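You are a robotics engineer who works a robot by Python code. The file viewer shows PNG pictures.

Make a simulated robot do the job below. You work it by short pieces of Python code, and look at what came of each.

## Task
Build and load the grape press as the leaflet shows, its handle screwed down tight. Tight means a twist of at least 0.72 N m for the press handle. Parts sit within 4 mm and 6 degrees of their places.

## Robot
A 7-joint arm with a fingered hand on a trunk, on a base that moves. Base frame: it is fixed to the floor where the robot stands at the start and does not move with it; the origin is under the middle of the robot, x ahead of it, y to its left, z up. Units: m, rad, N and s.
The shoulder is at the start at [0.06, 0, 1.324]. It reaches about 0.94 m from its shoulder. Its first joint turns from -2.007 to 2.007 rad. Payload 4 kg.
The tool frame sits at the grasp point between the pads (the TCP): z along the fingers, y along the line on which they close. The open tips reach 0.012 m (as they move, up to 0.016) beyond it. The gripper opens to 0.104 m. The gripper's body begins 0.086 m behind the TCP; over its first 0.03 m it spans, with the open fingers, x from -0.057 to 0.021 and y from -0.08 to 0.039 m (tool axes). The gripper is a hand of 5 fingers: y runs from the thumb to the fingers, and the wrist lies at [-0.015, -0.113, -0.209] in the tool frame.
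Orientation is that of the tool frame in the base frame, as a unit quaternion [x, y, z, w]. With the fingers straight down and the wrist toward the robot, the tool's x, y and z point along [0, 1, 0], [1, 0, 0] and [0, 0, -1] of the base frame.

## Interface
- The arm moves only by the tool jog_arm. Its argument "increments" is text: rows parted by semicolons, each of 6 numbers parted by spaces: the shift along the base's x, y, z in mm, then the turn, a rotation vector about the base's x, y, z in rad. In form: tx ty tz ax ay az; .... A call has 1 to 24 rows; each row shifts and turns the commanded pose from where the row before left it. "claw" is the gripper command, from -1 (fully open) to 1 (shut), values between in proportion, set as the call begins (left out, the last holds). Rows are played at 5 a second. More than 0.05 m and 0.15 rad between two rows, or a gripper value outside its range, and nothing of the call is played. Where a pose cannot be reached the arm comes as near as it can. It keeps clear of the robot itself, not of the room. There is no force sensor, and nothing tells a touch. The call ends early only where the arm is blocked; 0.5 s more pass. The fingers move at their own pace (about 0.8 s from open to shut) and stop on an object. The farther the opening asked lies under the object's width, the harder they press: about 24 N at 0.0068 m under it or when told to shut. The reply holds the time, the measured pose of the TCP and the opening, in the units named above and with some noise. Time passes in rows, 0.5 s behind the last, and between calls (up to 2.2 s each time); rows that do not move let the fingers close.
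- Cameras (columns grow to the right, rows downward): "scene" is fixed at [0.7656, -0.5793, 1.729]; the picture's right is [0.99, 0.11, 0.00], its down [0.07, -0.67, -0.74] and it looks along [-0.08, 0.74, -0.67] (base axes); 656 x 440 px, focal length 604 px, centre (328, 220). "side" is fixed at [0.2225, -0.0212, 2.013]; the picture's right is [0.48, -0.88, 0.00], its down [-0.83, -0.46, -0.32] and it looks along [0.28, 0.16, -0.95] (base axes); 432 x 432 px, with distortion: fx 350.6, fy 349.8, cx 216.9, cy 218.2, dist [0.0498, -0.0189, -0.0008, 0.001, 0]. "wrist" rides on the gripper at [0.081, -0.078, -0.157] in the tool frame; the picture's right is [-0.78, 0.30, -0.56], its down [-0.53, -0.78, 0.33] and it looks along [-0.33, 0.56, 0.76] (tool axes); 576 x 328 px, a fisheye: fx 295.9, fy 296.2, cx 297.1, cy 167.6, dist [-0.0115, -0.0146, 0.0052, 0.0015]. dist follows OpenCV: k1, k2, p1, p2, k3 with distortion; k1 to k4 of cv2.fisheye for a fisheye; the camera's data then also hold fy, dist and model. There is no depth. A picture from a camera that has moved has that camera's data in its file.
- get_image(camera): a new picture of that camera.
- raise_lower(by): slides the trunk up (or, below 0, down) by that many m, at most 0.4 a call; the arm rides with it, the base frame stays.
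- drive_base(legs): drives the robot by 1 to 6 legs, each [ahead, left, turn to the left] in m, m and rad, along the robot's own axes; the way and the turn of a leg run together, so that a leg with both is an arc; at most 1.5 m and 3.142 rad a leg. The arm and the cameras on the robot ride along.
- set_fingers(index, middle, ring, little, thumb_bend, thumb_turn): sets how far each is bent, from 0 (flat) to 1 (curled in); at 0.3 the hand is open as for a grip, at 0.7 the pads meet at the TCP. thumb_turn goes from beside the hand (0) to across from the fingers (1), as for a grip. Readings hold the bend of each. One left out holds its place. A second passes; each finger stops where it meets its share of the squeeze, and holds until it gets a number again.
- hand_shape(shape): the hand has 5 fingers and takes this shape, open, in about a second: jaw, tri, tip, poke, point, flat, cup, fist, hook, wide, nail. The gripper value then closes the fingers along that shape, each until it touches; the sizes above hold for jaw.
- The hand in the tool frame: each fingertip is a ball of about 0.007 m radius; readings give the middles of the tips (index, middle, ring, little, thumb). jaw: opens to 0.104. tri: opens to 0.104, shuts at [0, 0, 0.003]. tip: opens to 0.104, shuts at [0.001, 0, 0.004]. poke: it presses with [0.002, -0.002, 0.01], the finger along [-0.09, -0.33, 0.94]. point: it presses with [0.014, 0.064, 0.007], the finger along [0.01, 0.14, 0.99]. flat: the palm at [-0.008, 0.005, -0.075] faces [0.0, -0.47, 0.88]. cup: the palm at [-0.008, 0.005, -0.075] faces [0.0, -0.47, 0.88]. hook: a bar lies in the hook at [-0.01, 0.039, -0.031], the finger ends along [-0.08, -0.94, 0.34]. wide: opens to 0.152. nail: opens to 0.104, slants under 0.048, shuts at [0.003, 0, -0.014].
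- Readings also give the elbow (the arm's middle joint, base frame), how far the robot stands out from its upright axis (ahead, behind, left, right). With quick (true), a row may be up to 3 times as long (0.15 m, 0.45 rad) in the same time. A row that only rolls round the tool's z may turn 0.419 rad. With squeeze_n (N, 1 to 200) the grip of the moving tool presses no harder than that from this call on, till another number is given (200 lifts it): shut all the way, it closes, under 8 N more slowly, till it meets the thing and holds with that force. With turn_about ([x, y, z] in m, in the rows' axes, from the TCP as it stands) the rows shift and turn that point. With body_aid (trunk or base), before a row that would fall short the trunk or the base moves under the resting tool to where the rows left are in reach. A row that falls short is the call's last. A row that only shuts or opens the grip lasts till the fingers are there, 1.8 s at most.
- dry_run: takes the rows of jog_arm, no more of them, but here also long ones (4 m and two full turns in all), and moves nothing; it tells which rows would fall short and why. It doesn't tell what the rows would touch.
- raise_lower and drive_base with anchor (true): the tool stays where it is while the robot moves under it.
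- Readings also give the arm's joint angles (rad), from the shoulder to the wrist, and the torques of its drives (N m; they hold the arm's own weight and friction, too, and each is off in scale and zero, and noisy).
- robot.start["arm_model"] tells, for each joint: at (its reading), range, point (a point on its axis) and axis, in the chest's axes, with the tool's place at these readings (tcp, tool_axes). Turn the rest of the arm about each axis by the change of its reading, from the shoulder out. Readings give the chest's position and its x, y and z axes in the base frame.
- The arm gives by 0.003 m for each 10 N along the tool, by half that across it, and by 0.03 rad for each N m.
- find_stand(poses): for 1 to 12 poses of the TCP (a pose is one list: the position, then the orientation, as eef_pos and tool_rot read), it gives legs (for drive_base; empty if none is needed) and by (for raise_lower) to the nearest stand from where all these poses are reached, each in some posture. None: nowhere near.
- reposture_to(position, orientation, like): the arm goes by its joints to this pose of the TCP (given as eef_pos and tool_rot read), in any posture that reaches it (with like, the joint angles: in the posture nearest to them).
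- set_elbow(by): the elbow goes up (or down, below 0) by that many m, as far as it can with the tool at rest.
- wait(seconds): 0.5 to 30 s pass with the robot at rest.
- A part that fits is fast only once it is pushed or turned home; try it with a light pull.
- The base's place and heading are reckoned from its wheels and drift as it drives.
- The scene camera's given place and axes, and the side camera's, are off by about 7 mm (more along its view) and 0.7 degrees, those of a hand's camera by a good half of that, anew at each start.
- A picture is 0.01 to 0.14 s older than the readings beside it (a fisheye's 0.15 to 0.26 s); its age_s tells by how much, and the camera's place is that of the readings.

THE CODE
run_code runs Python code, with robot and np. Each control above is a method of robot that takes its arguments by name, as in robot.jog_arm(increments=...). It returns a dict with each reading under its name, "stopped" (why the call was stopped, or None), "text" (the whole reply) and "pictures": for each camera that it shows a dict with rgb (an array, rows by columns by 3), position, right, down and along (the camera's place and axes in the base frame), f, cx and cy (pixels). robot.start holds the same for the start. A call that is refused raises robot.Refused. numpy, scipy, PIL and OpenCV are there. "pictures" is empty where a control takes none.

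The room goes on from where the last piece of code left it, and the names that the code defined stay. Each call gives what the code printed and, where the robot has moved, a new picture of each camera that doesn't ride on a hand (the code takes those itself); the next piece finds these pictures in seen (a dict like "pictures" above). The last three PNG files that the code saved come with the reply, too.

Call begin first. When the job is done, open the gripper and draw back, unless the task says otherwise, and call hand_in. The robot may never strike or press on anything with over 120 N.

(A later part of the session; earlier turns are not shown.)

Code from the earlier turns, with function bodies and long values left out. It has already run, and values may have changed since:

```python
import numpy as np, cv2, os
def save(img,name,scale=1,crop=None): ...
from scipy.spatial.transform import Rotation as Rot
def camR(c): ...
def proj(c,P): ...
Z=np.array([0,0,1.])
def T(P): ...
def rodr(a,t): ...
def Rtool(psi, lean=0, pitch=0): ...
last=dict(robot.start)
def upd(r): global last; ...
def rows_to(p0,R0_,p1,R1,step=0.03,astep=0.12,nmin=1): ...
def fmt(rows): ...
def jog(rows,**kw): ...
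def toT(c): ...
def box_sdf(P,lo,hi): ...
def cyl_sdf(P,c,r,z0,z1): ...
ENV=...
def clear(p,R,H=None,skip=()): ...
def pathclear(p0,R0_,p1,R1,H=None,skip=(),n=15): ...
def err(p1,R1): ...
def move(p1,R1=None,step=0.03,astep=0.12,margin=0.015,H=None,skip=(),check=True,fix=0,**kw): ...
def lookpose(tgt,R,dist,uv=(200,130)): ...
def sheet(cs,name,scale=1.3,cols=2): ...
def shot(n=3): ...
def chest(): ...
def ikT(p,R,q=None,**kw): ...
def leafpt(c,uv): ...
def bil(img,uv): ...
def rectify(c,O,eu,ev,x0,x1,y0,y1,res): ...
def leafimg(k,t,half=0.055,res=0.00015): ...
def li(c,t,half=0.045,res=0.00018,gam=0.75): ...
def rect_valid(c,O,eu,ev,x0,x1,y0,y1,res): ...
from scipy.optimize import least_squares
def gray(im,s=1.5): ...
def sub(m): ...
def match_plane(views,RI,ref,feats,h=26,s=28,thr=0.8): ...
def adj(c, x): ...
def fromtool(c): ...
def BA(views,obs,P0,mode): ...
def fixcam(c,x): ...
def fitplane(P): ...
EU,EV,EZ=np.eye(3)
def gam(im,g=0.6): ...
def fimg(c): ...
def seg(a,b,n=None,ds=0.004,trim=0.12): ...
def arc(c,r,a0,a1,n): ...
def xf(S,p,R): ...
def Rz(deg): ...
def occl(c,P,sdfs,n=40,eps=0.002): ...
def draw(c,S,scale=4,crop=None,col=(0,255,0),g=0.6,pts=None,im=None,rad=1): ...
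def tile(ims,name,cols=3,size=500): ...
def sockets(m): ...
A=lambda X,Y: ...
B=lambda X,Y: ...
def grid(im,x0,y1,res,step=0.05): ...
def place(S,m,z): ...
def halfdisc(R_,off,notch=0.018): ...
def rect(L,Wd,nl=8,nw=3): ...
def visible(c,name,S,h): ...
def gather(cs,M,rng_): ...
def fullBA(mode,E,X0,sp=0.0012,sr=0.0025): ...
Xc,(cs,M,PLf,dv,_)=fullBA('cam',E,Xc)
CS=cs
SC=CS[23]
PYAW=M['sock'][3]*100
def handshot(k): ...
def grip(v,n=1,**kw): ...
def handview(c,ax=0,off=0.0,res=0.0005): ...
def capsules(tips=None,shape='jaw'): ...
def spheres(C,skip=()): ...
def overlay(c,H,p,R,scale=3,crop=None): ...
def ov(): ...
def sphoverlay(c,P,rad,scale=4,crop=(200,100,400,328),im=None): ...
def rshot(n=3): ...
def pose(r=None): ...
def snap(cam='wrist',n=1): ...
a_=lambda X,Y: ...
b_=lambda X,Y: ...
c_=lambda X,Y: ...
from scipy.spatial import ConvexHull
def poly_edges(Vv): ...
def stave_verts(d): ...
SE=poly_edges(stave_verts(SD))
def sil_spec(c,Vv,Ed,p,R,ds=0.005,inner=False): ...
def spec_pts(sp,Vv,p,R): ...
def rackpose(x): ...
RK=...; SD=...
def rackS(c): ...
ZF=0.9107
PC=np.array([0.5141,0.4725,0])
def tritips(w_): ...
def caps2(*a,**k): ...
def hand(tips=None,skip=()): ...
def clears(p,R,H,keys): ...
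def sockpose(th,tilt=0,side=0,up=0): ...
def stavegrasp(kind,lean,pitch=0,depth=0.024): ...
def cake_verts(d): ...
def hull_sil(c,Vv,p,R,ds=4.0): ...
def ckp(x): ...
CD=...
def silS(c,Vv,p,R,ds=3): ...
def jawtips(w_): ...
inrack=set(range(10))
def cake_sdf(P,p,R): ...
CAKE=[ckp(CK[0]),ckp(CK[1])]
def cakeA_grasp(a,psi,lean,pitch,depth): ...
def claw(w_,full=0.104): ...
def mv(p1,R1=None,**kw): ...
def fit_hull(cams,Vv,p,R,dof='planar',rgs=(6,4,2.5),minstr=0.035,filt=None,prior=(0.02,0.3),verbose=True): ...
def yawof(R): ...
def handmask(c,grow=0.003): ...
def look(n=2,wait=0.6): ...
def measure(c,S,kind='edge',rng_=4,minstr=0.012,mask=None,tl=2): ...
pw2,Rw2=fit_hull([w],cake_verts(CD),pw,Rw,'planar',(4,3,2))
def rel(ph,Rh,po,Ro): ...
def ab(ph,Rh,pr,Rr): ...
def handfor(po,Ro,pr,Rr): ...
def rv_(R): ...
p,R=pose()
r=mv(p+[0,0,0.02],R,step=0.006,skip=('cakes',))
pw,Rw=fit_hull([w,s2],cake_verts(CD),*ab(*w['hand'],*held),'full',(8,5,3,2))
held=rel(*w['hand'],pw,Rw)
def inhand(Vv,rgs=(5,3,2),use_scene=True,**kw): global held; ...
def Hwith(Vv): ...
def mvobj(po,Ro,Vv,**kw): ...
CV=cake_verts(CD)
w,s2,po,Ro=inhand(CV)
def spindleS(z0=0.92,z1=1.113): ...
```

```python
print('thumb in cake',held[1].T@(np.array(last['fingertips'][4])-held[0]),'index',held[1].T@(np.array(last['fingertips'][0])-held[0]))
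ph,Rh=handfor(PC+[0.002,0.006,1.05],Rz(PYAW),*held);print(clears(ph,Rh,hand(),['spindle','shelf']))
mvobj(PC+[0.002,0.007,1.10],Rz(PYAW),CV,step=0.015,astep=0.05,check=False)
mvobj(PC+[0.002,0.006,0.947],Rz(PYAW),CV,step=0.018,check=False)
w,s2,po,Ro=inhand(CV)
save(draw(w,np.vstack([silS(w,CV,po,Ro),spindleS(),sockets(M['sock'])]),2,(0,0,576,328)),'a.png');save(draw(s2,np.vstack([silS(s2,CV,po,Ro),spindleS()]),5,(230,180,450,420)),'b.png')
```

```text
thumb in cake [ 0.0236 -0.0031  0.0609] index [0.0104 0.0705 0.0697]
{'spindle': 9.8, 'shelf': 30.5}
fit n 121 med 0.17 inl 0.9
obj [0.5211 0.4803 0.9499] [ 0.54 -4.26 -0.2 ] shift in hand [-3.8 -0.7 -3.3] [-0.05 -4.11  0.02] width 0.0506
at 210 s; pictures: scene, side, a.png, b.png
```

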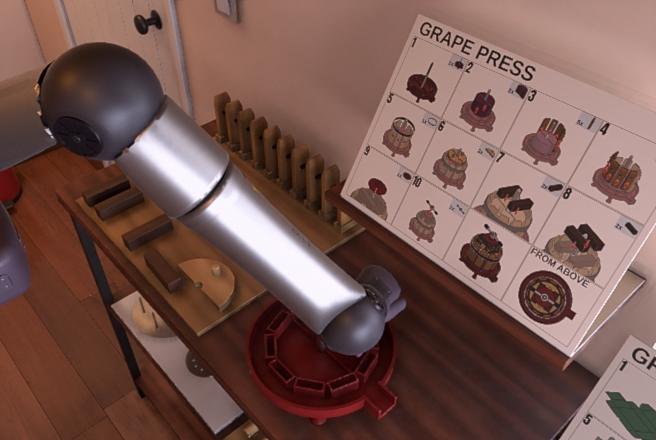

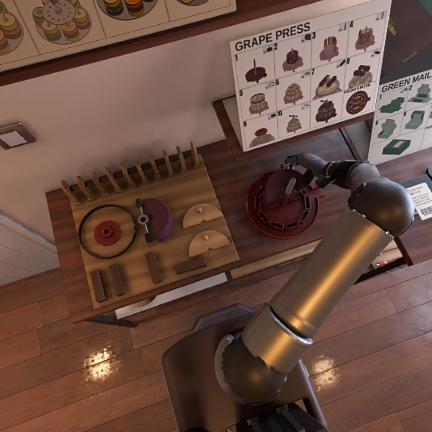

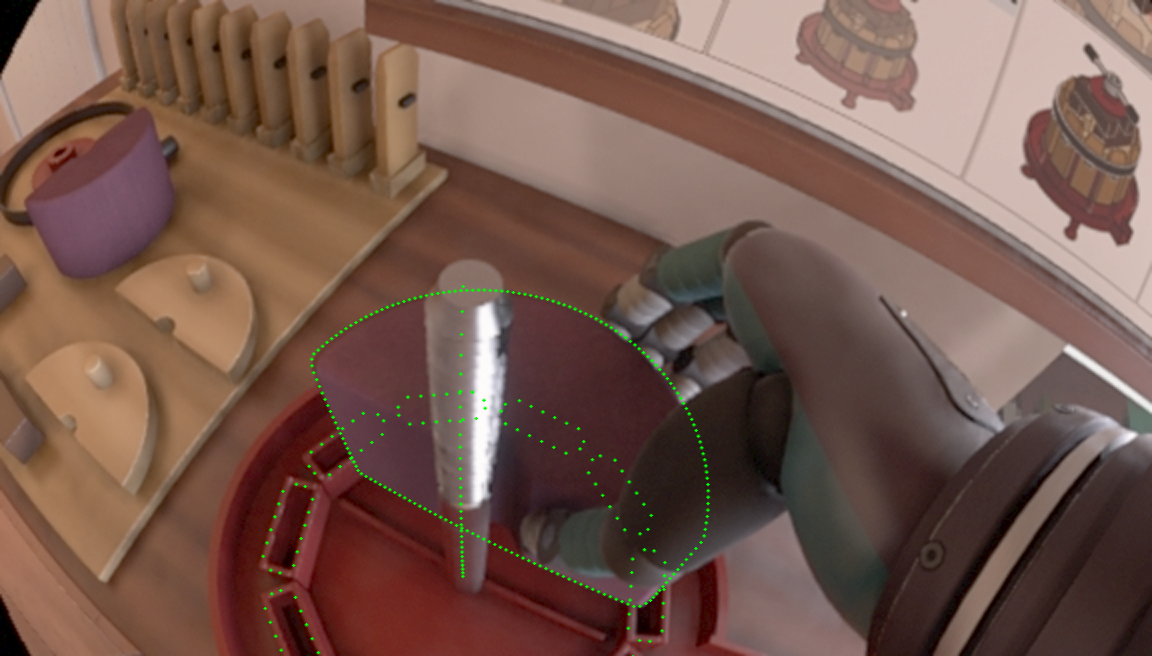

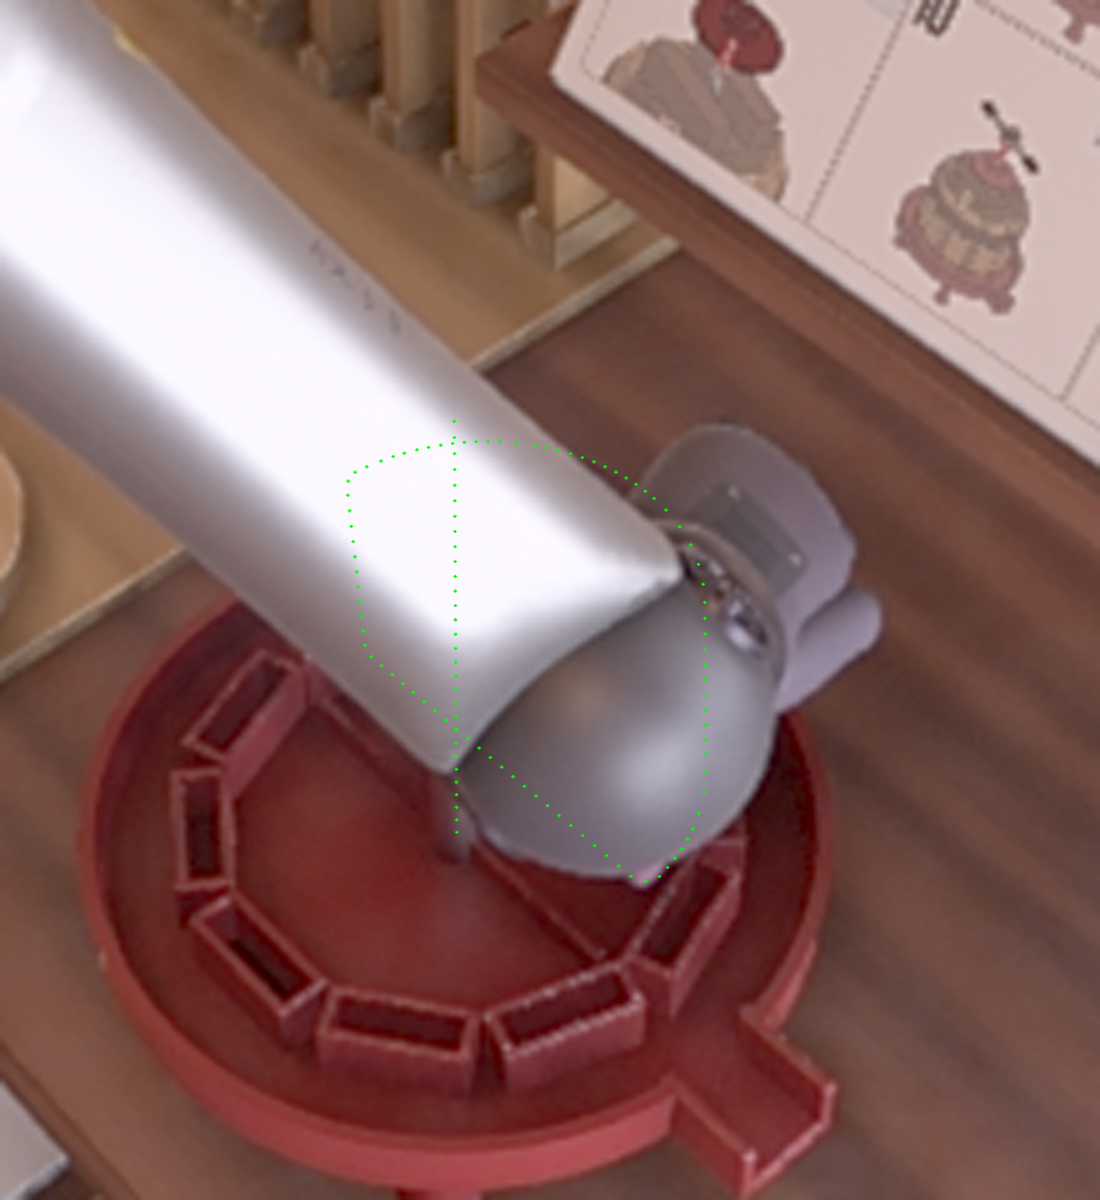

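```python
def hullmask(c,Vw,grow=3):
    uv=proj(c,Vw);m=np.zeros(c['rgb'].shape[:2],np.uint8);cv2.fillConvexPoly(m,cv2.convexHull(np.clip(uv,-3000,3000).astype(np.float32)).astype(np.int32),255)
    return cv2.dilate(m,np.ones((2*grow+1,2*grow+1),np.uint8))
def dens(Vv,n=4):
    h=ConvexHull(Vv,qhull_options='QJ');e={tuple(sorted((s[i],s[(i+1)%3]))) for s in h.simplices for i in range(3)}
    return np.vstack([Vv]+[Vv[a]+(Vv[b]-Vv[a])*np.linspace(0,1,n+2)[1:-1,None] for a,b in e if np.linalg.norm(Vv[a]-Vv[b])>0.03])
def cylverts(r,z0,z1,n=24): return np.array([(r*np.cos(a),r*np.sin(a),z) for z in (z0,z1) for a in np.linspace(0,2*np.pi,n,endpoint=False)])
SPV=dens(cylverts(0.0085,ZF,1.115,10)+PC)
def cyl_sil(c,ctr,r,z0,z1,n=14):
    d=(c['position']-ctr)*[1,1,0];D=np.linalg.norm(d);d/=D;t=np.cross(Z,d);k=min(0.9,r/D)
    return np.vstack([seg(ctr*[1,1,0]+r*(k*d+s*np.sqrt(1-k*k)*t)+Z*z0,ctr*[1,1,0]+r*(k*d+s*np.sqrt(1-k*k)*t)+Z*z1,n,trim=0) for s in(1,-1)])
onboard={'plates':[0,1],'blocks':[0,1,2,3],'washer':True}
def topvis(c,S,h):
    P=S[:,:3];nrm=np.cross(S[:,3:],Z);far=((c['position']-P)*nrm).sum(1)<0
    uv=proj(c,P);t=proj(c,P+S[:,3:]*1e-4)-uv;t/=np.linalg.norm(t,axis=1)[:,None];d=proj(c,P-Z*h)-uv
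    return far|(np.abs(d[:,0]*t[:,1]-d[:,1]*t[:,0])>6)
RIM=np.array([0.1245,0.934])
def landmarks(c):
    L=[(sockets(M['sock']),'ridge','sock')]
    S=arc(PC+Z*RIM[1],RIM[0],14,346,80);nrm=np.cross(S[:,3:],Z);L.append((S[((c['position']-S[:,:3])*nrm).sum(1)<0],'edge','rim'))
    m=M['plates']
    for i in onboard['plates']: S=place(halfdisc(m[7],m[8]),m[3*i:3*i+3],m[6]);L.append((S[topvis(c,S,0.015)],'edge','plate'))
    m=M['blocks']
    for i in onboard['blocks']: S=place(rect(m[13],m[14]),m[3*i:3*i+3],m[12]);L.append((S[topvis(c,S,0.027)],'edge','block'))
    for i in inrack:
        S=spec_pts(sil_spec(c,stave_verts(SD),SE,*rackpose(RK[i])),stave_verts(SD),*rackpose(RK[i]));L.append((S[S[:,2]>0.975],'edge','stave'))
    L.append((seg((0.39,0.5947,1.0834),(0.80,0.5962,1.0834),30),'edge','shelf'))
    return [l for l in L if len(l[0])]
OCC=[]  # world vertices of convex things that hide landmarks
def localise(c,extra=(),rgs=(6,4,2.5),sp=0.002,sr=0.002,use=None,verbose=True):
    m=c['mask'].copy() if c.get('mask') is not None else np.zeros(c['rgb'].shape[:2],np.uint8)
    for Vw in [SPV]+OCC+list(extra): m|=hullmask(c,Vw)
    x=np.zeros(6);fimg(c);L=[l for l in landmarks(c) if use is None or l[2] in use]
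    for rg in rgs:
        cc=adj(c,x);E=[]
        for S,kind,nm in L:
            ok,q,n,st=measure(cc,S,kind,rg,0.025,m)
            if ok.sum(): E.append((S[ok,:3],q[ok],n[ok],nm))
        P=np.vstack([e[0] for e in E]);q=np.vstack([e[1] for e in E]);n=np.vstack([e[2] for e in E])
        def f(x):
            r1=((proj(adj(c,x),P)-q)*n).sum(1)/max(0.5,rg/5);return np.r_[np.sign(r1)*np.sqrt(np.log1p(r1**2))*0.7,x/np.r_[[sp]*3,[sr]*3]]
        s=least_squares(f,x,x_scale=0.001);x=s.x
    cc=adj(c,x);res_=np.abs(((proj(cc,P)-q)*n).sum(1))
    if 'hand' in c and c.get('model')=='fisheye':
        dR=camR(cc).T@camR(c);p,R=c['hand'];cc['hand']=(cc['position']+dR@(p-c['position']),dR@R);cc['raw_hand']=c['hand']
    cc['lmask']=m
    if verbose:
        cnt={}
        for e in E: cnt[e[3]]=cnt.get(e[3],0)+len(e[0])
        print('loc',cnt,'med',np.median(res_).round(2),'hand shift',((cc['hand'][0]-c['hand'][0])*1000).round(1),np.degrees(camR(c).T@x[3:]).round(2))
    return cc
# fit the base's outer rim on the survey views
for rg in (5,2):
    E=[]
    for c in [CS[i] for i in (1,2,3,4,5,18,20,23)]:
        a=np.radians(np.linspace(14,346,80));S=arc(PC+Z*RIM[1],RIM[0],14,346,80);ok,q,n,st=measure(c,S,'edge',rg,0.03);ok&=((c['position']-S[:,:3])*np.cross(S[:,3:],Z)).sum(1)<0;E.append((c,a[ok],q[ok],n[ok]))
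    s=least_squares(lambda x:np.concatenate([((proj(c,PC+np.c_[x[0]*np.cos(a),x[0]*np.sin(a),x[1]+0*a])-q)*n).sum(1) for c,a,q,n in E]),RIM,loss='cauchy',f_scale=0.5);RIM=s.x;print(RIM,np.median(np.abs(s.fun)))
CVd=dens(CV);OCC=[CVd@CAKE[1][1].T+CAKE[1][0]]
wl=localise(w,[CVd@Ro.T+po]);po2,Ro2=fit_hull([wl],CV,*ab(*wl['hand'],*held),'full',(3,2));print(po2,rv_(Ro2))
save(draw(wl,np.vstack([silS(wl,CV,po2,Ro2),spindleS()]+[l[0] for l in landmarks(wl)]),2.5,(0,0,576,328)),'a.png')
```

```text
[0.1219 0.9295] 0.332960587457623
[0.1219 0.9295] 0.30775494648087043
loc {'sock': 37, 'rim': 21, 'plate': 42, 'block': 6, 'stave': 79, 'shelf': 29} med 0.23 hand shift [-1.1 -1.1  0.2] [-0.08  0.01  0.13]
fit n 92 med 0.11 inl 0.95
[0.52   0.4791 0.9502] [ 0.42 -4.23 -0.05]
at 210 s; pictures: a.png
```

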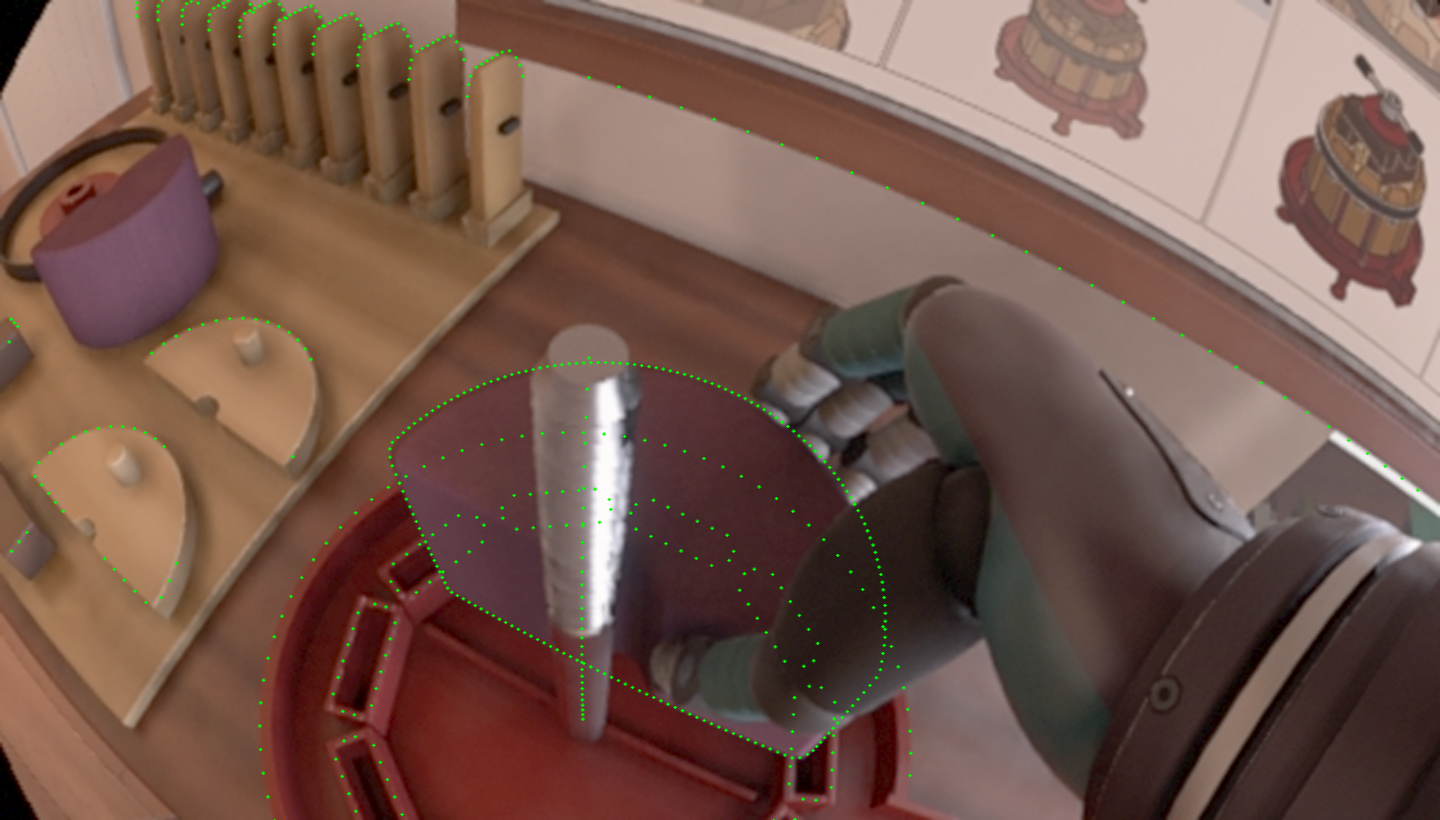

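```python
def shift_between(a,b,box,s=6):
    x0,y0,x1,y1=box;ga=gray(a,0.7);gb=gray(b,0.7);m=cv2.matchTemplate(gb[y0-s:y1+s,x0-s:x1+s],ga[y0:y1,x0:x1],cv2.TM_CCOEFF_NORMED);o=sub(m)
    return None if o is None else (round(o[0],2),round(o[1]-s,2),round(o[2]-s,2))
s3=snap('scene',4)
print(shift_between(SC['rgb'],s3['rgb'],(355,380,402,425)),shift_between(SC['rgb'],s3['rgb'],(242,335,300,415)),shift_between(SC['rgb'],s3['rgb'],(520,265,580,330)))
wl2=localise(w,[CVd@Ro.T+po],use=('sock','rim'),sp=0.003)
save(draw(wl2,np.vstack([spindleS()]+[l[0] for l in landmarks(wl2)]),2.5,(0,0,576,328)),'a.png')
save(draw(SC,arc(PC+Z*RIM[1],RIM[0],14,346,80),5),'b.png')
```

```text
(1.0, np.float32(0.03), np.float32(0.03)) (0.99, np.float32(0.03), np.float32(-0.01)) (1.0, np.float32(0.01), np.float32(0.0))
loc {'sock': 37, 'rim': 21} med 0.27 hand shift [-1.3 -1.3 -0.5] [-0.02 -0.03 -0.03]
at 210 s; pictures: a.png, b.png
```

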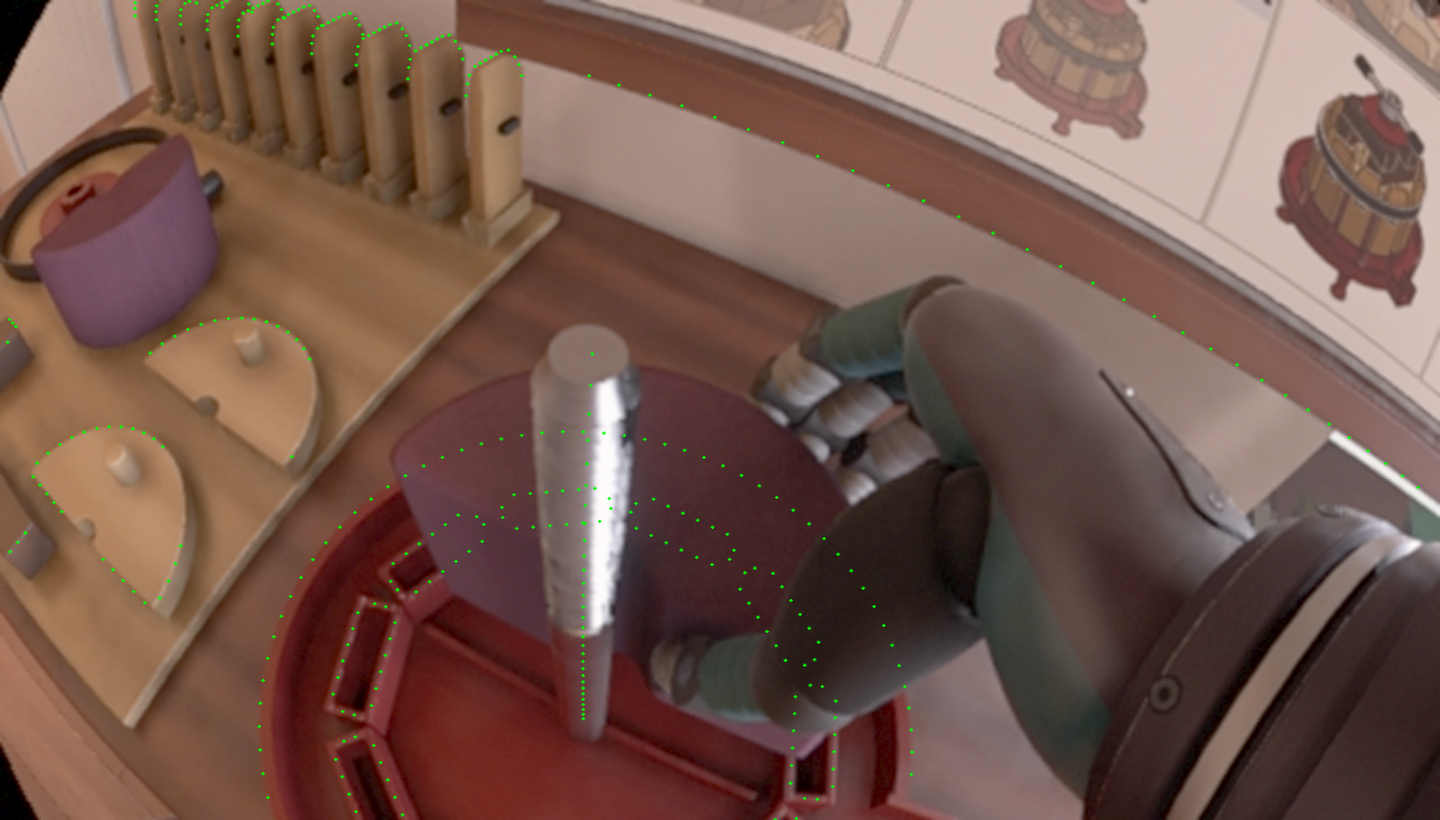

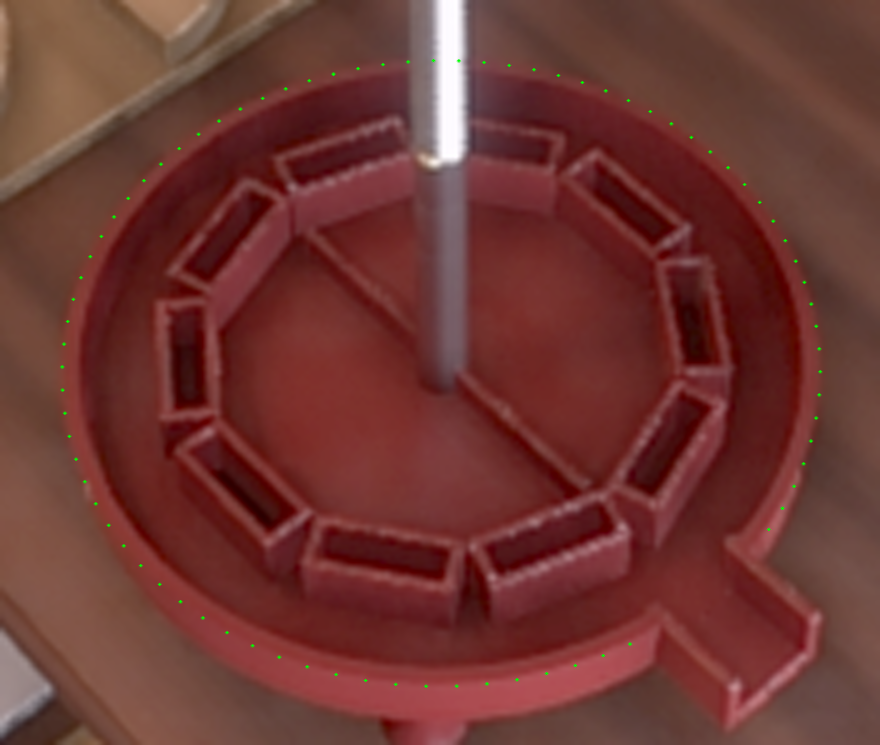

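```python
pose_raw=pose
CORR=[np.zeros(3),np.eye(3)]
def pose(r=None):
    p,R=pose_raw(r);return p+CORR[0],CORR[1]@R
def setcorr(wl=None):
    if wl is None: CORR[:]=[np.zeros(3),np.eye(3)]
    else: CORR[:]=[wl['hand'][0]-wl['raw_hand'][0],wl['hand'][1]@wl['raw_hand'][1].T]
def inhandL(Vv,Vd,rgs=(6,4,2.5),**kw):
    global held
    w,s2=look();po,Ro=fit_hull([w],Vv,*ab(*w['hand'],*held),'full',rgs,verbose=False,**kw);h2=rel(*w['hand'],po,Ro)
    wl=localise(w,[Vd@Ro.T+po]);setcorr(wl);po,Ro=ab(*wl['hand'],*h2)
    print('obj',po,'rel press',((po-PC)*1000).round(1),rv_(Ro),'shift in hand',((h2[0]-held[0])*1000).round(1),rv_(h2[1]@held[1].T),'width',last['gripper_width']);held=h2
    return wl,s2,po,Ro
setcorr(wl);held=rel(*wl['hand'],po2,Ro2)
Rl=Rz(PYAW)@rodr(EV,np.radians(1.0))
mvobj(PC+[-0.001,0.0015,0.943],Rl,CV,step=0.006,astep=0.04,check=False)
mvobj(PC+[-0.001,0.0012,0.921],Rl,CV,step=0.008,check=False)
wl,s2,po,Ro=inhandL(CV,CVd);print(last['joint torques'])
save(draw(wl,np.vstack([silS(wl,CV,po,Ro),spindleS()]+[l[0] for l in landmarks(wl)]),2.5,(0,0,576,328)),'a.png')
```

```text
loc {'sock': 40, 'rim': 17, 'plate': 45, 'block': 9, 'stave': 127, 'shelf': 25} med 0.25 hand shift [-0.1  0.   1.7] [-0.   -0.    0.12]
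obj [0.5173 0.4749 0.9206] rel press [  3.2   2.4 920.6] [ 0.62 -1.21  0.11] shift in hand [-2.5  0.2  0.3] [ 0.05 -2.17 -0.31] width 0.0511
[-0.25, -25.31, 1.85, -4.58, 1.39, -1.62, 0.15]
at 213 s; pictures: scene, side, a.png
```

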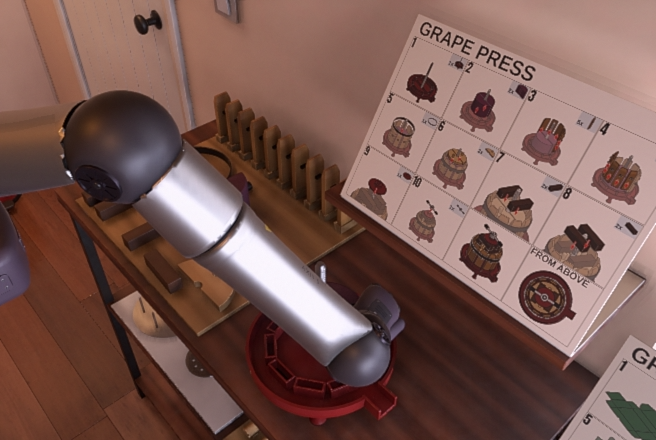

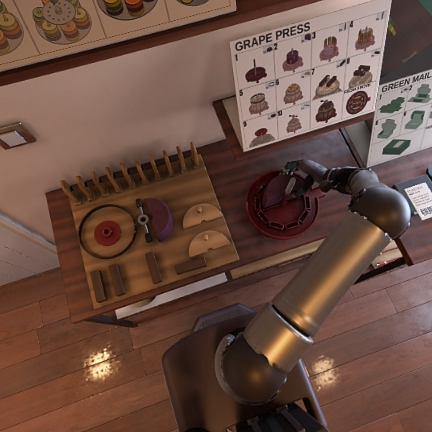

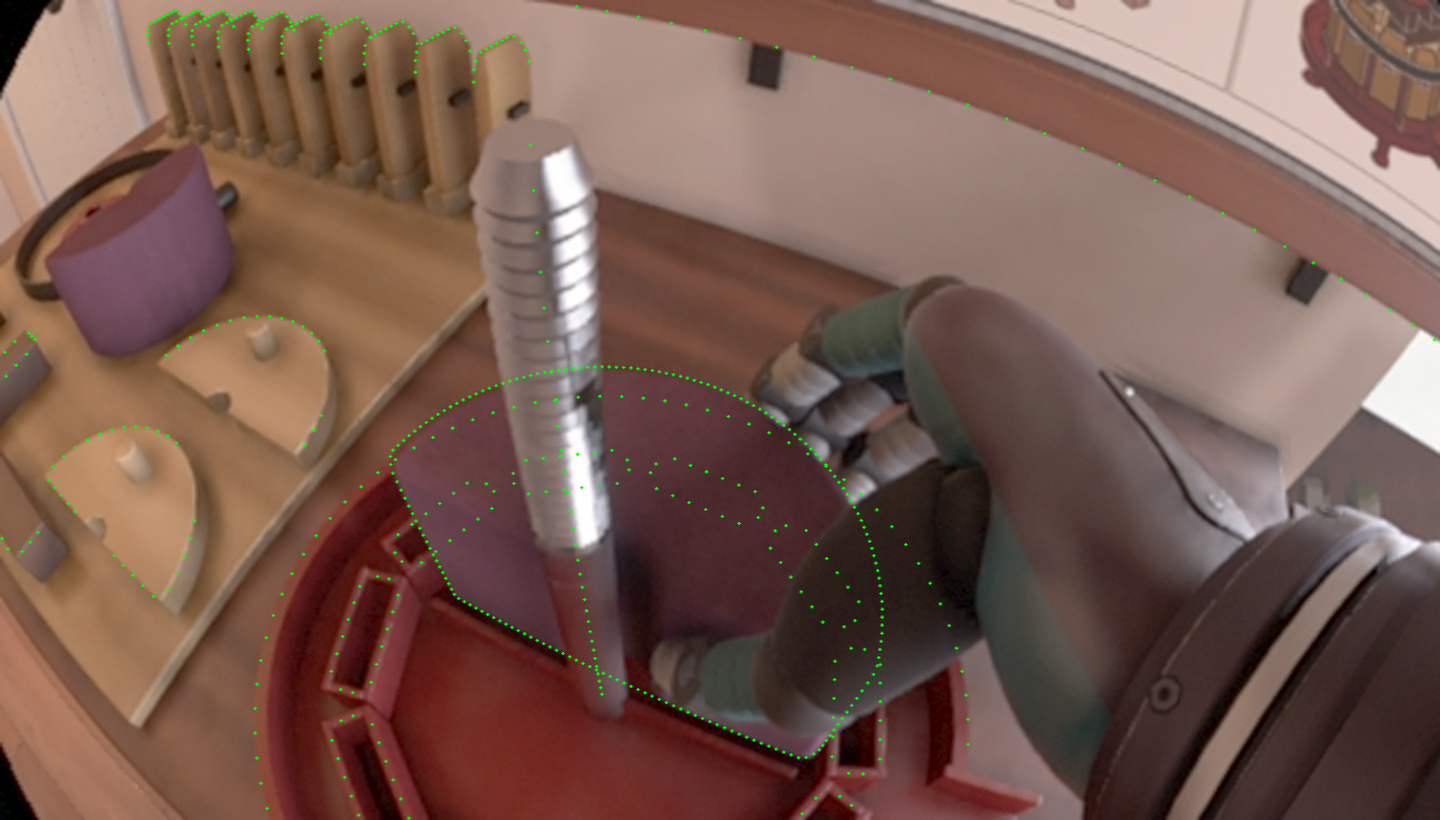

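```python
mvobj(PC+[-0.0007,0.0006,0.9165],Rz(PYAW),CV,step=0.004,check=False)
wl,s2,po,Ro=inhandL(CV,CVd);print(last['joint torques'])
mvobj(PC+[-0.0003,0.0005,0.9095],Rz(PYAW),CV,step=0.003,check=False)
wl,s2,po,Ro=inhandL(CV,CVd);print(last['joint torques'])
save(draw(wl,np.vstack([silS(wl,CV,po,Ro),spindleS()]+[l[0] for l in landmarks(wl)]),2.5,(0,0,576,328)),'a.png')
```

```text
loc {'sock': 39, 'rim': 16, 'plate': 45, 'block': 13, 'stave': 124, 'shelf': 22} med 0.29 hand shift [-0.5 -0.7  1.5] [0.03 0.   0.14]
obj [0.5138 0.4738 0.9167] rel press [ -0.3   1.3 916.7] [0.9  0.6  0.67] shift in hand [-0.5  0.3 -0.6] [-0.67  0.45 -0.6 ] width 0.0511
[-0.35, -24.93, 1.94, -4.58, 1.42, -1.65, 0.15]
loc {'sock': 40, 'rim': 16, 'plate': 43, 'block': 10, 'stave': 86, 'shelf': 19} med 0.27 hand shift [-0.1 -0.6  1.4] [-0.02 -0.13  0.15]
obj [0.5132 0.4729 0.9132] rel press [ -0.9   0.4 913.2] [0.06 0.09 0.33] shift in hand [ 0.6 -0.2 -0.4] [ 0.01  0.17 -0.01] width 0.0512
[-0.04, -20.7, 0.27, -3.3, 0.54, -0.64, 0.03]
at 216 s; pictures: scene, side, a.png
```

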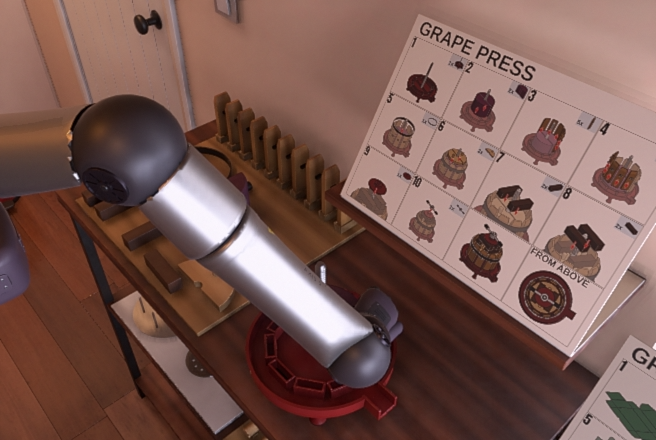

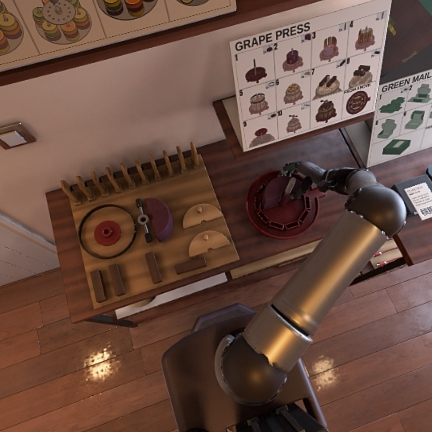

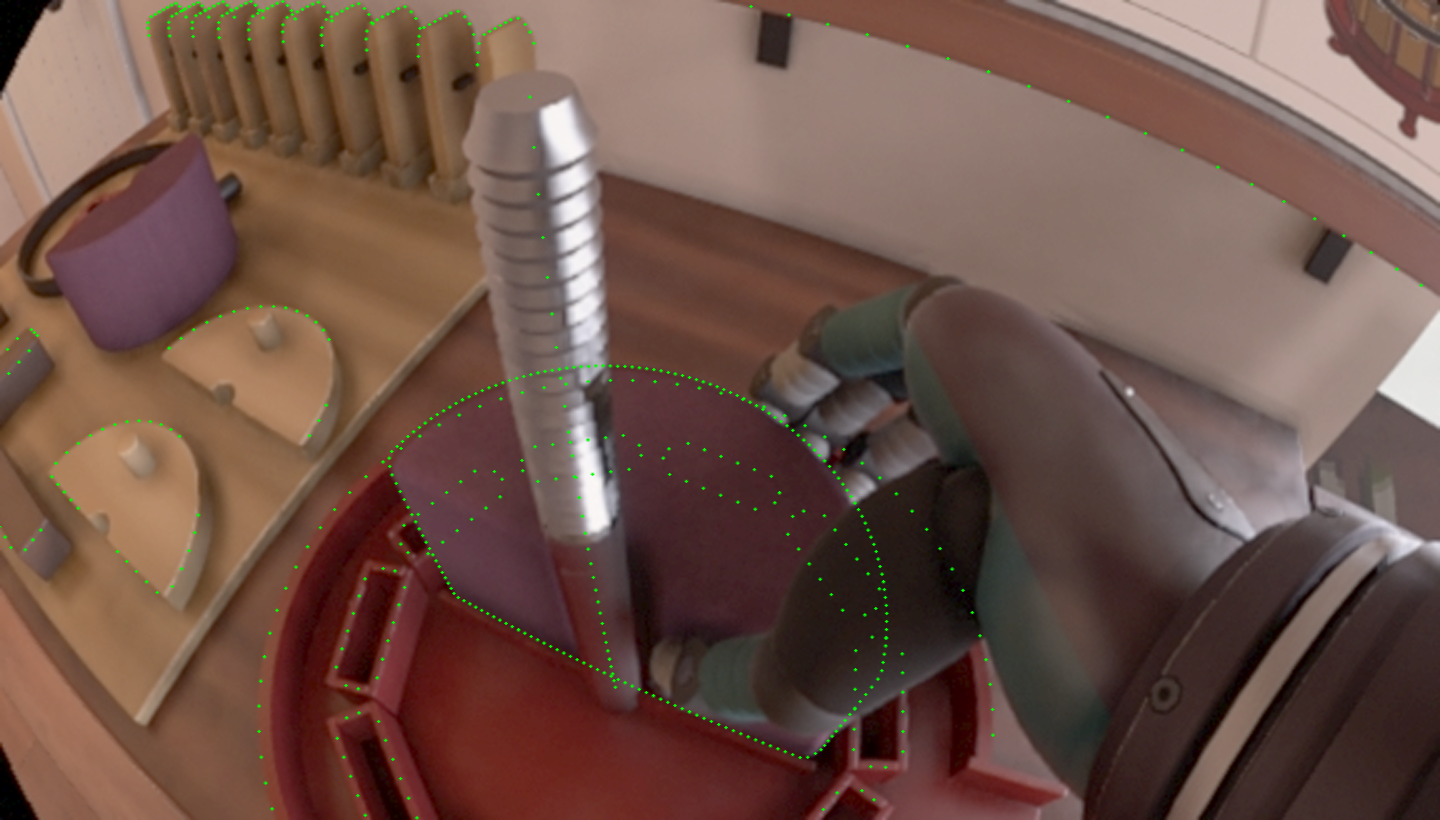

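```python
r=grip(claw(0.086),4);print(r['gripper_width'],r['joint torques'])
p,R=pose();mv(p+[0.008,0,0.05],R,step=0.012,check=False);mv(p+[0.02,-0.02,0.19],R,step=0.03,margin=0.004)
mv((0.42,0.36,1.2),Rtool(80))
w,s2=look(3);wl=localise(w,[CVd+PC+Z*ZF])
pA,RA=fit_hull([wl,s2],CV,PC+Z*0.912,Rz(PYAW),'full',(4,3,2),filt=lambda c,S:S[:,2]>0.937);print((pA-PC)*1000,rv_(RA))
save(draw(wl,np.vstack([silS(wl,CV,pA,RA),spindleS()]+[l[0] for l in landmarks(wl)]),2.5,(0,0,576,328)),'a.png');save(draw(s2,silS(s2,CV,pA,RA),5,(230,220,450,420)),'b.png')
```

```text
0.0866 [-0.34, -22.54, 0.82, -3.88, 0.81, -0.79, -0.04]
loc {'sock': 93, 'rim': 19, 'plate': 43, 'block': 24, 'stave': 27, 'shelf': 8} med 0.13 hand shift [ 0.3 -0.7  1.3] [ 0.01  0.05 -0.01]
fit n 83 med 0.24 inl 0.93
[ -0.8692   1.3114 910.3871] [1.16 0.79 0.27]
at 225 s; pictures: scene, side, a.png, b.png
```

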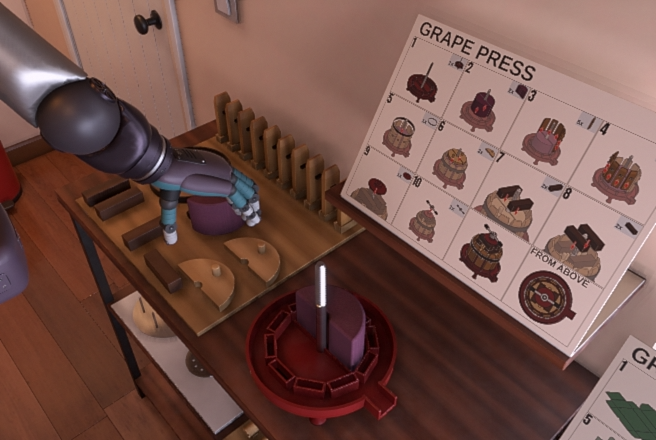

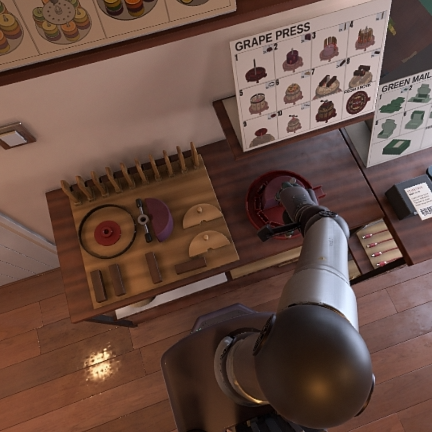

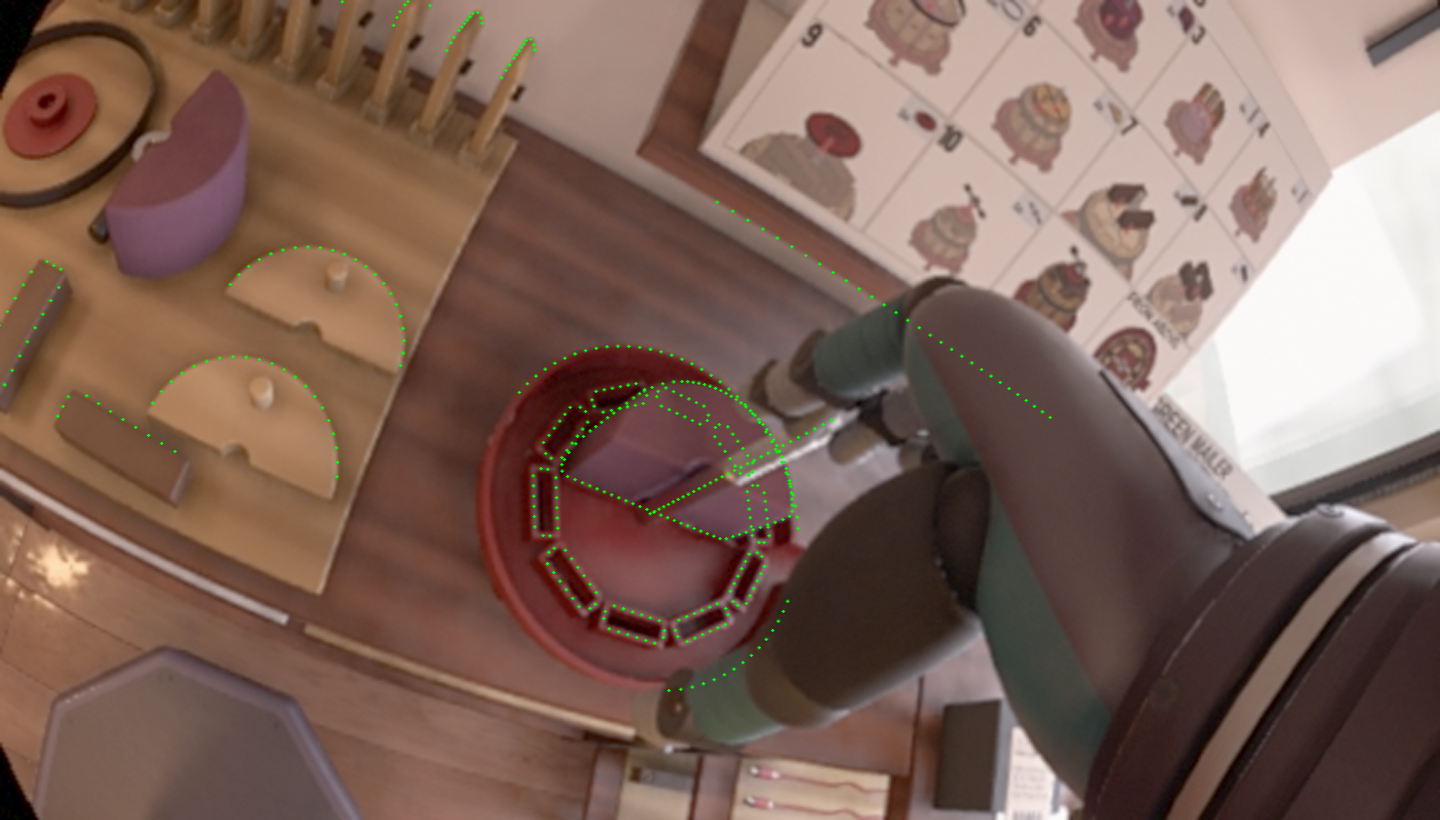

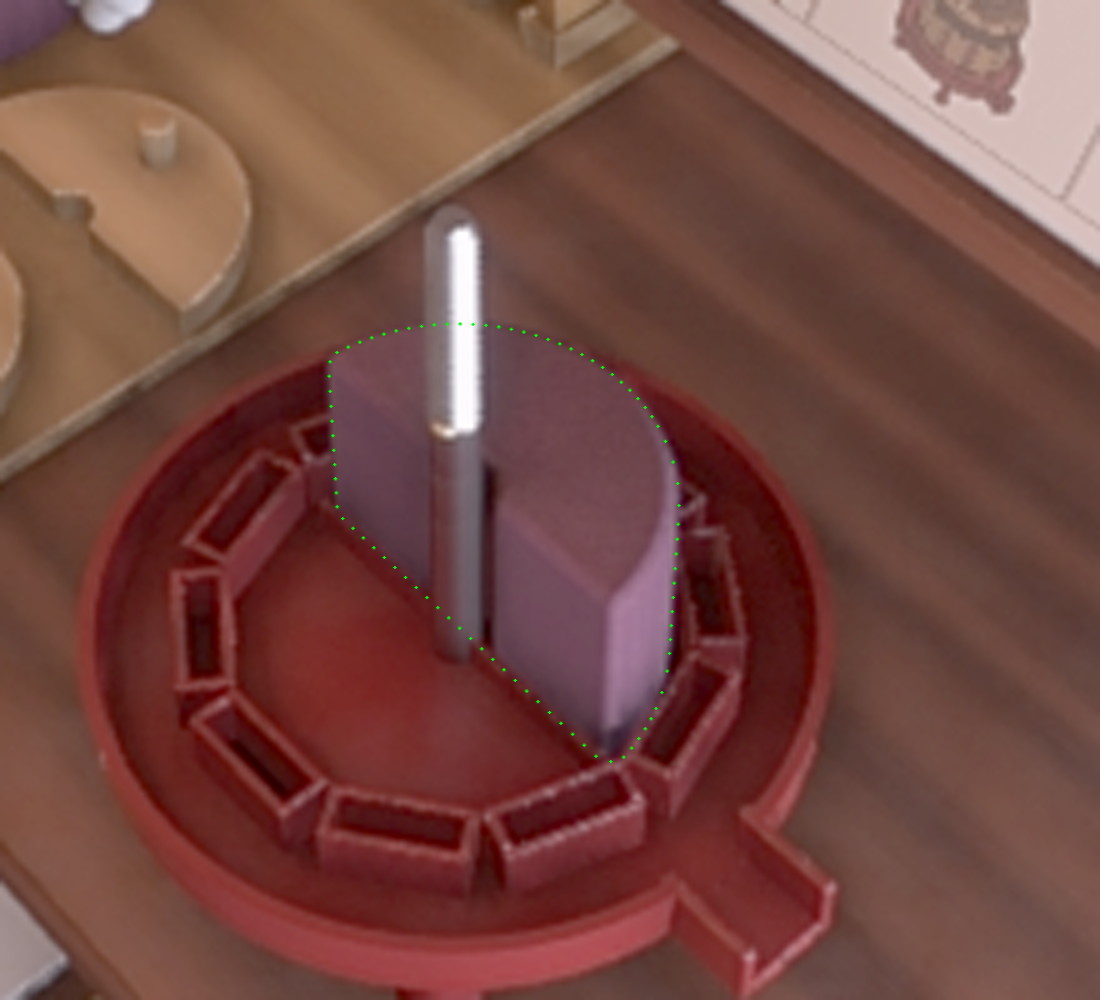

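```python
CAKE[0]=(np.r_[pA[:2],0.9115],Rz(PYAW));setcorr()
ENV['cakeA']=lambda P:cake_sdf(P,*CAKE[0])
def tiltpose(al,up=0,dl=-0.001):
    R=Rz(180+PYAW);Rt=rodr(EU,-np.radians(al));piv=np.array([0,0.067,0])
    return PC+Z*(0.9115+up)+R@(piv+[0,dl,0]-Rt@piv),R@Rt
for a,psi,lean,pitch,dep in [(0.024,115,-14,0,0.02),(0.024,118,-18,0,0.02),(0.025,120,-20,-3,0.02)]:
    g,G,w_=cakeA_grasp(a,psi,lean,pitch,dep);p,R=CAKE[1]
    print(g,round(w_,3),'tips',[(g+G@np.array(t)).round(3) for t in jawtips(w_)])
    for al,up in ((0,0.04),(6,0.02),(11,0)):
        p2,R2=tiltpose(al,up);print('  ',clears(p2+R2@g,R2@G,hand(jawtips(w_)),['shelf','leaflet','spindle','cakeA']),ikT(p2+R2@g,R2@G,np.array([0,1,-0.6,1.9,0.3,0.5,1.3])))
    print('pick',ikT(p+R@g,R@G))
```

```text
[0.0064 0.0354 0.0679] 0.072 tips [array([-0.018,  0.072,  0.066]), array([-0.003,  0.079,  0.062]), array([0.013, 0.086, 0.062]), array([0.029, 0.093, 0.07 ]), array([ 0.024, -0.004,  0.065])]
   {'shelf': 96.0, 'leaflet': 89.4, 'spindle': 8.5, 'cakeA': 11.7} (array([-0.3186,  1.414 , -1.0952,  1.597 ,  0.6182,  0.9758,  2.0052]), np.float64(1.5700924586837752e-16), np.float64(2.269406460485091e-16))
   {'shelf': 109.7, 'leaflet': 109.0, 'spindle': 8.0, 'cakeA': -1.2} (array([-0.3151,  1.3892, -1.0466,  1.6873,  0.7032,  0.8236,  1.9764]), np.float64(1.3597399555105182e-16), np.float64(4.968542458934509e-16))
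   {'shelf': 119.0, 'leaflet': 123.1, 'spindle': 9.4, 'cakeA': 4.9} (array([-0.2921,  1.3675, -0.9816,  1.7537,  0.7789,  0.6797,  1.9417]), np.float64(3.188872858294072e-16), np.float64(3.568240269832588e-16))
pick (array([-1.2135,  1.5604, -0.9894,  1.7368,  1.1752,  0.3718,  1.0696]), np.float64(2.118352371637509e-16), np.float64(5.362876496119855e-16))
[0.0043 0.035  0.0679] 0.073 tips [array([-0.022,  0.07 ,  0.067]), array([-0.008,  0.078,  0.061]), array([0.007, 0.086, 0.06 ]), array([0.024, 0.095, 0.067]), array([ 0.024, -0.004,  0.065])]
   {'shelf': 101.4, 'leaflet': 95.9, 'spindle': 8.5, 'cakeA': 11.7} (array([-0.372 ,  1.4367, -1.1123,  1.6541,  0.6492,  0.8822,  1.9973]), np.float64(1.2412670766236366e-16), np.float64(2.0178809230969006e-16))
   {'shelf': 114.0, 'leaflet': 115.3, 'spindle': 8.0, 'cakeA': -1.2} (array([-0.366 ,  1.4138, -1.0583,  1.7386,  0.74  ,  0.7302,  1.97  ]), np.float64(7.850462293418876e-17), np.float64(4.578931477675783e-16))
   {'shelf': 124.5, 'leaflet': 128.6, 'spindle': 9.4, 'cakeA': 4.9} (array([-0.3399,  1.3923, -0.9875,  1.7995,  0.8218,  0.5845,  1.9349]), np.float64(2.220446049250313e-16), np.float64(2.6756702353628606e-16))
pick (array([-0.7444,  1.1844, -0.3704,  1.7873,  1.5817, -0.3406,  0.2035]), np.float64(1.3877787807814457e-16), np.float64(3.198941977028452e-16))
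[0.0029 0.0348 0.0656] 0.075 tips [array([-0.026,  0.069,  0.062]), array([-0.012,  0.077,  0.057]), array([0.003, 0.086, 0.055]), array([0.019, 0.096, 0.061]), array([ 0.025, -0.004,  0.065])]
   {'shelf': 112.6, 'leaflet': 107.8, 'spindle': 9.4, 'cakeA': 11.8} (array([-0.3778,  1.4013, -1.0822,  1.7203,  0.6795,  0.757 ,  1.9522]), np.float64(2.9893669801409083e-16), np.float64(4.730566102010177e-16))
   {'shelf': 124.7, 'leaflet': 126.4, 'spindle': 9.0, 'cakeA': -1.2} (array([-0.3579,  1.3724, -1.0141,  1.7992,  0.7722,  0.5948,  1.9166]), np.float64(1.3597399555105182e-16), np.float64(2.9125782678755844e-16))
   {'shelf': 134.9, 'leaflet': 139.6, 'spindle': 10.4, 'cakeA': 4.9} (array([-0.3129,  1.3426, -0.9252,  1.8547,  0.8553,  0.4351,  1.8696]), np.float64(1.2412670766236366e-16), np.float64(9.407592947864671e-17))
pick (array([-0.7034,  1.1763, -0.3626,  1.8188,  1.2201, -0.3048,  0.5147]), np.float64(2.8609792490763985e-16), np.float64(2.6668809307249144e-16))
at 225 s; pictures: none, as the robot has not moved
```

```python
gB,GB,wB=cakeA_grasp(0.024,116,-14,0,0.022)
grip(claw(0.094),2)
p,R=CAKE[1];pg,Rg=p+R@gB,R@GB
mv((0.2,0.48,1.12),Rtool(55,-8));mv(pg+[0,0,0.06],Rg);print(T(last['elbow']),last['joint angles'])
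w,s2=look();pw,Rw=fit_hull([w],CV,p,R,'planar',(8,4,2));ps,Rs=fit_hull([s2],CV,p,R,'planar',(4,2));print(pw,yawof(Rw),ps,yawof(Rs))
save(draw(w,silS(w,CV,pw,Rw),2,(0,0,576,328)),'a.png')
assert np.linalg.norm(pw-p)<0.004
pg,Rg=pw+Rw@gB,Rw@GB
mv(pg+[0,0,0.035],Rg,step=0.012,margin=0.002);mv(pg,Rg,step=0.01,margin=0.001,fix=1);print(err(pg,Rg))
w,s2=look();pw,Rw=fit_hull([w],CV,pw,Rw,'planar',(4,3,2));print(pw,yawof(Rw))
save(draw(w,silS(w,CV,pw,Rw),2,(0,0,576,328)),'b.png')
```

```text
[-0.108   0.1877  1.3778] [-1.236, 1.415, -1.042, 1.833, 1.11, 0.379, 0.998]
fit n 90 med 0.32 inl 0.83
fit n 53 med 0.2 inl 0.92
[0.0825 0.5549 0.87  ] -89.4072795768174 [0.0821 0.5573 0.87  ] -89.97543207778006
Traceback (most recent call last):
  File "code49", line 10, in <module>
    mv(pg+[0,0,0.035],Rg,step=0.012,margin=0.002);mv(pg,Rg,step=0.01,margin=0.001,fix=1);print(err(pg,Rg))
                                                  ~~^^^^^^^^^^^^^^^^^^^^^^^^^^^^^^^^^^^^
  File "code34", line 21, in mv
    kw.setdefault('H',hand());kw.setdefault('margin',0.008);return move(p1,R1,**kw)
                                                                   ~~~~^^^^^^^^^^^^
  File "code8", line 51, in move
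    if d<min(margin,d0-0.001): raise RuntimeError(f'too near {k} {d:.3f}')
                               ^^^^^^^^^^^^^^^^^^^^^^^^^^^^^^^^^^^^^^^^^^^
RuntimeError: too near cakes -0.001
at 232 s; pictures: scene, side, a.png
```

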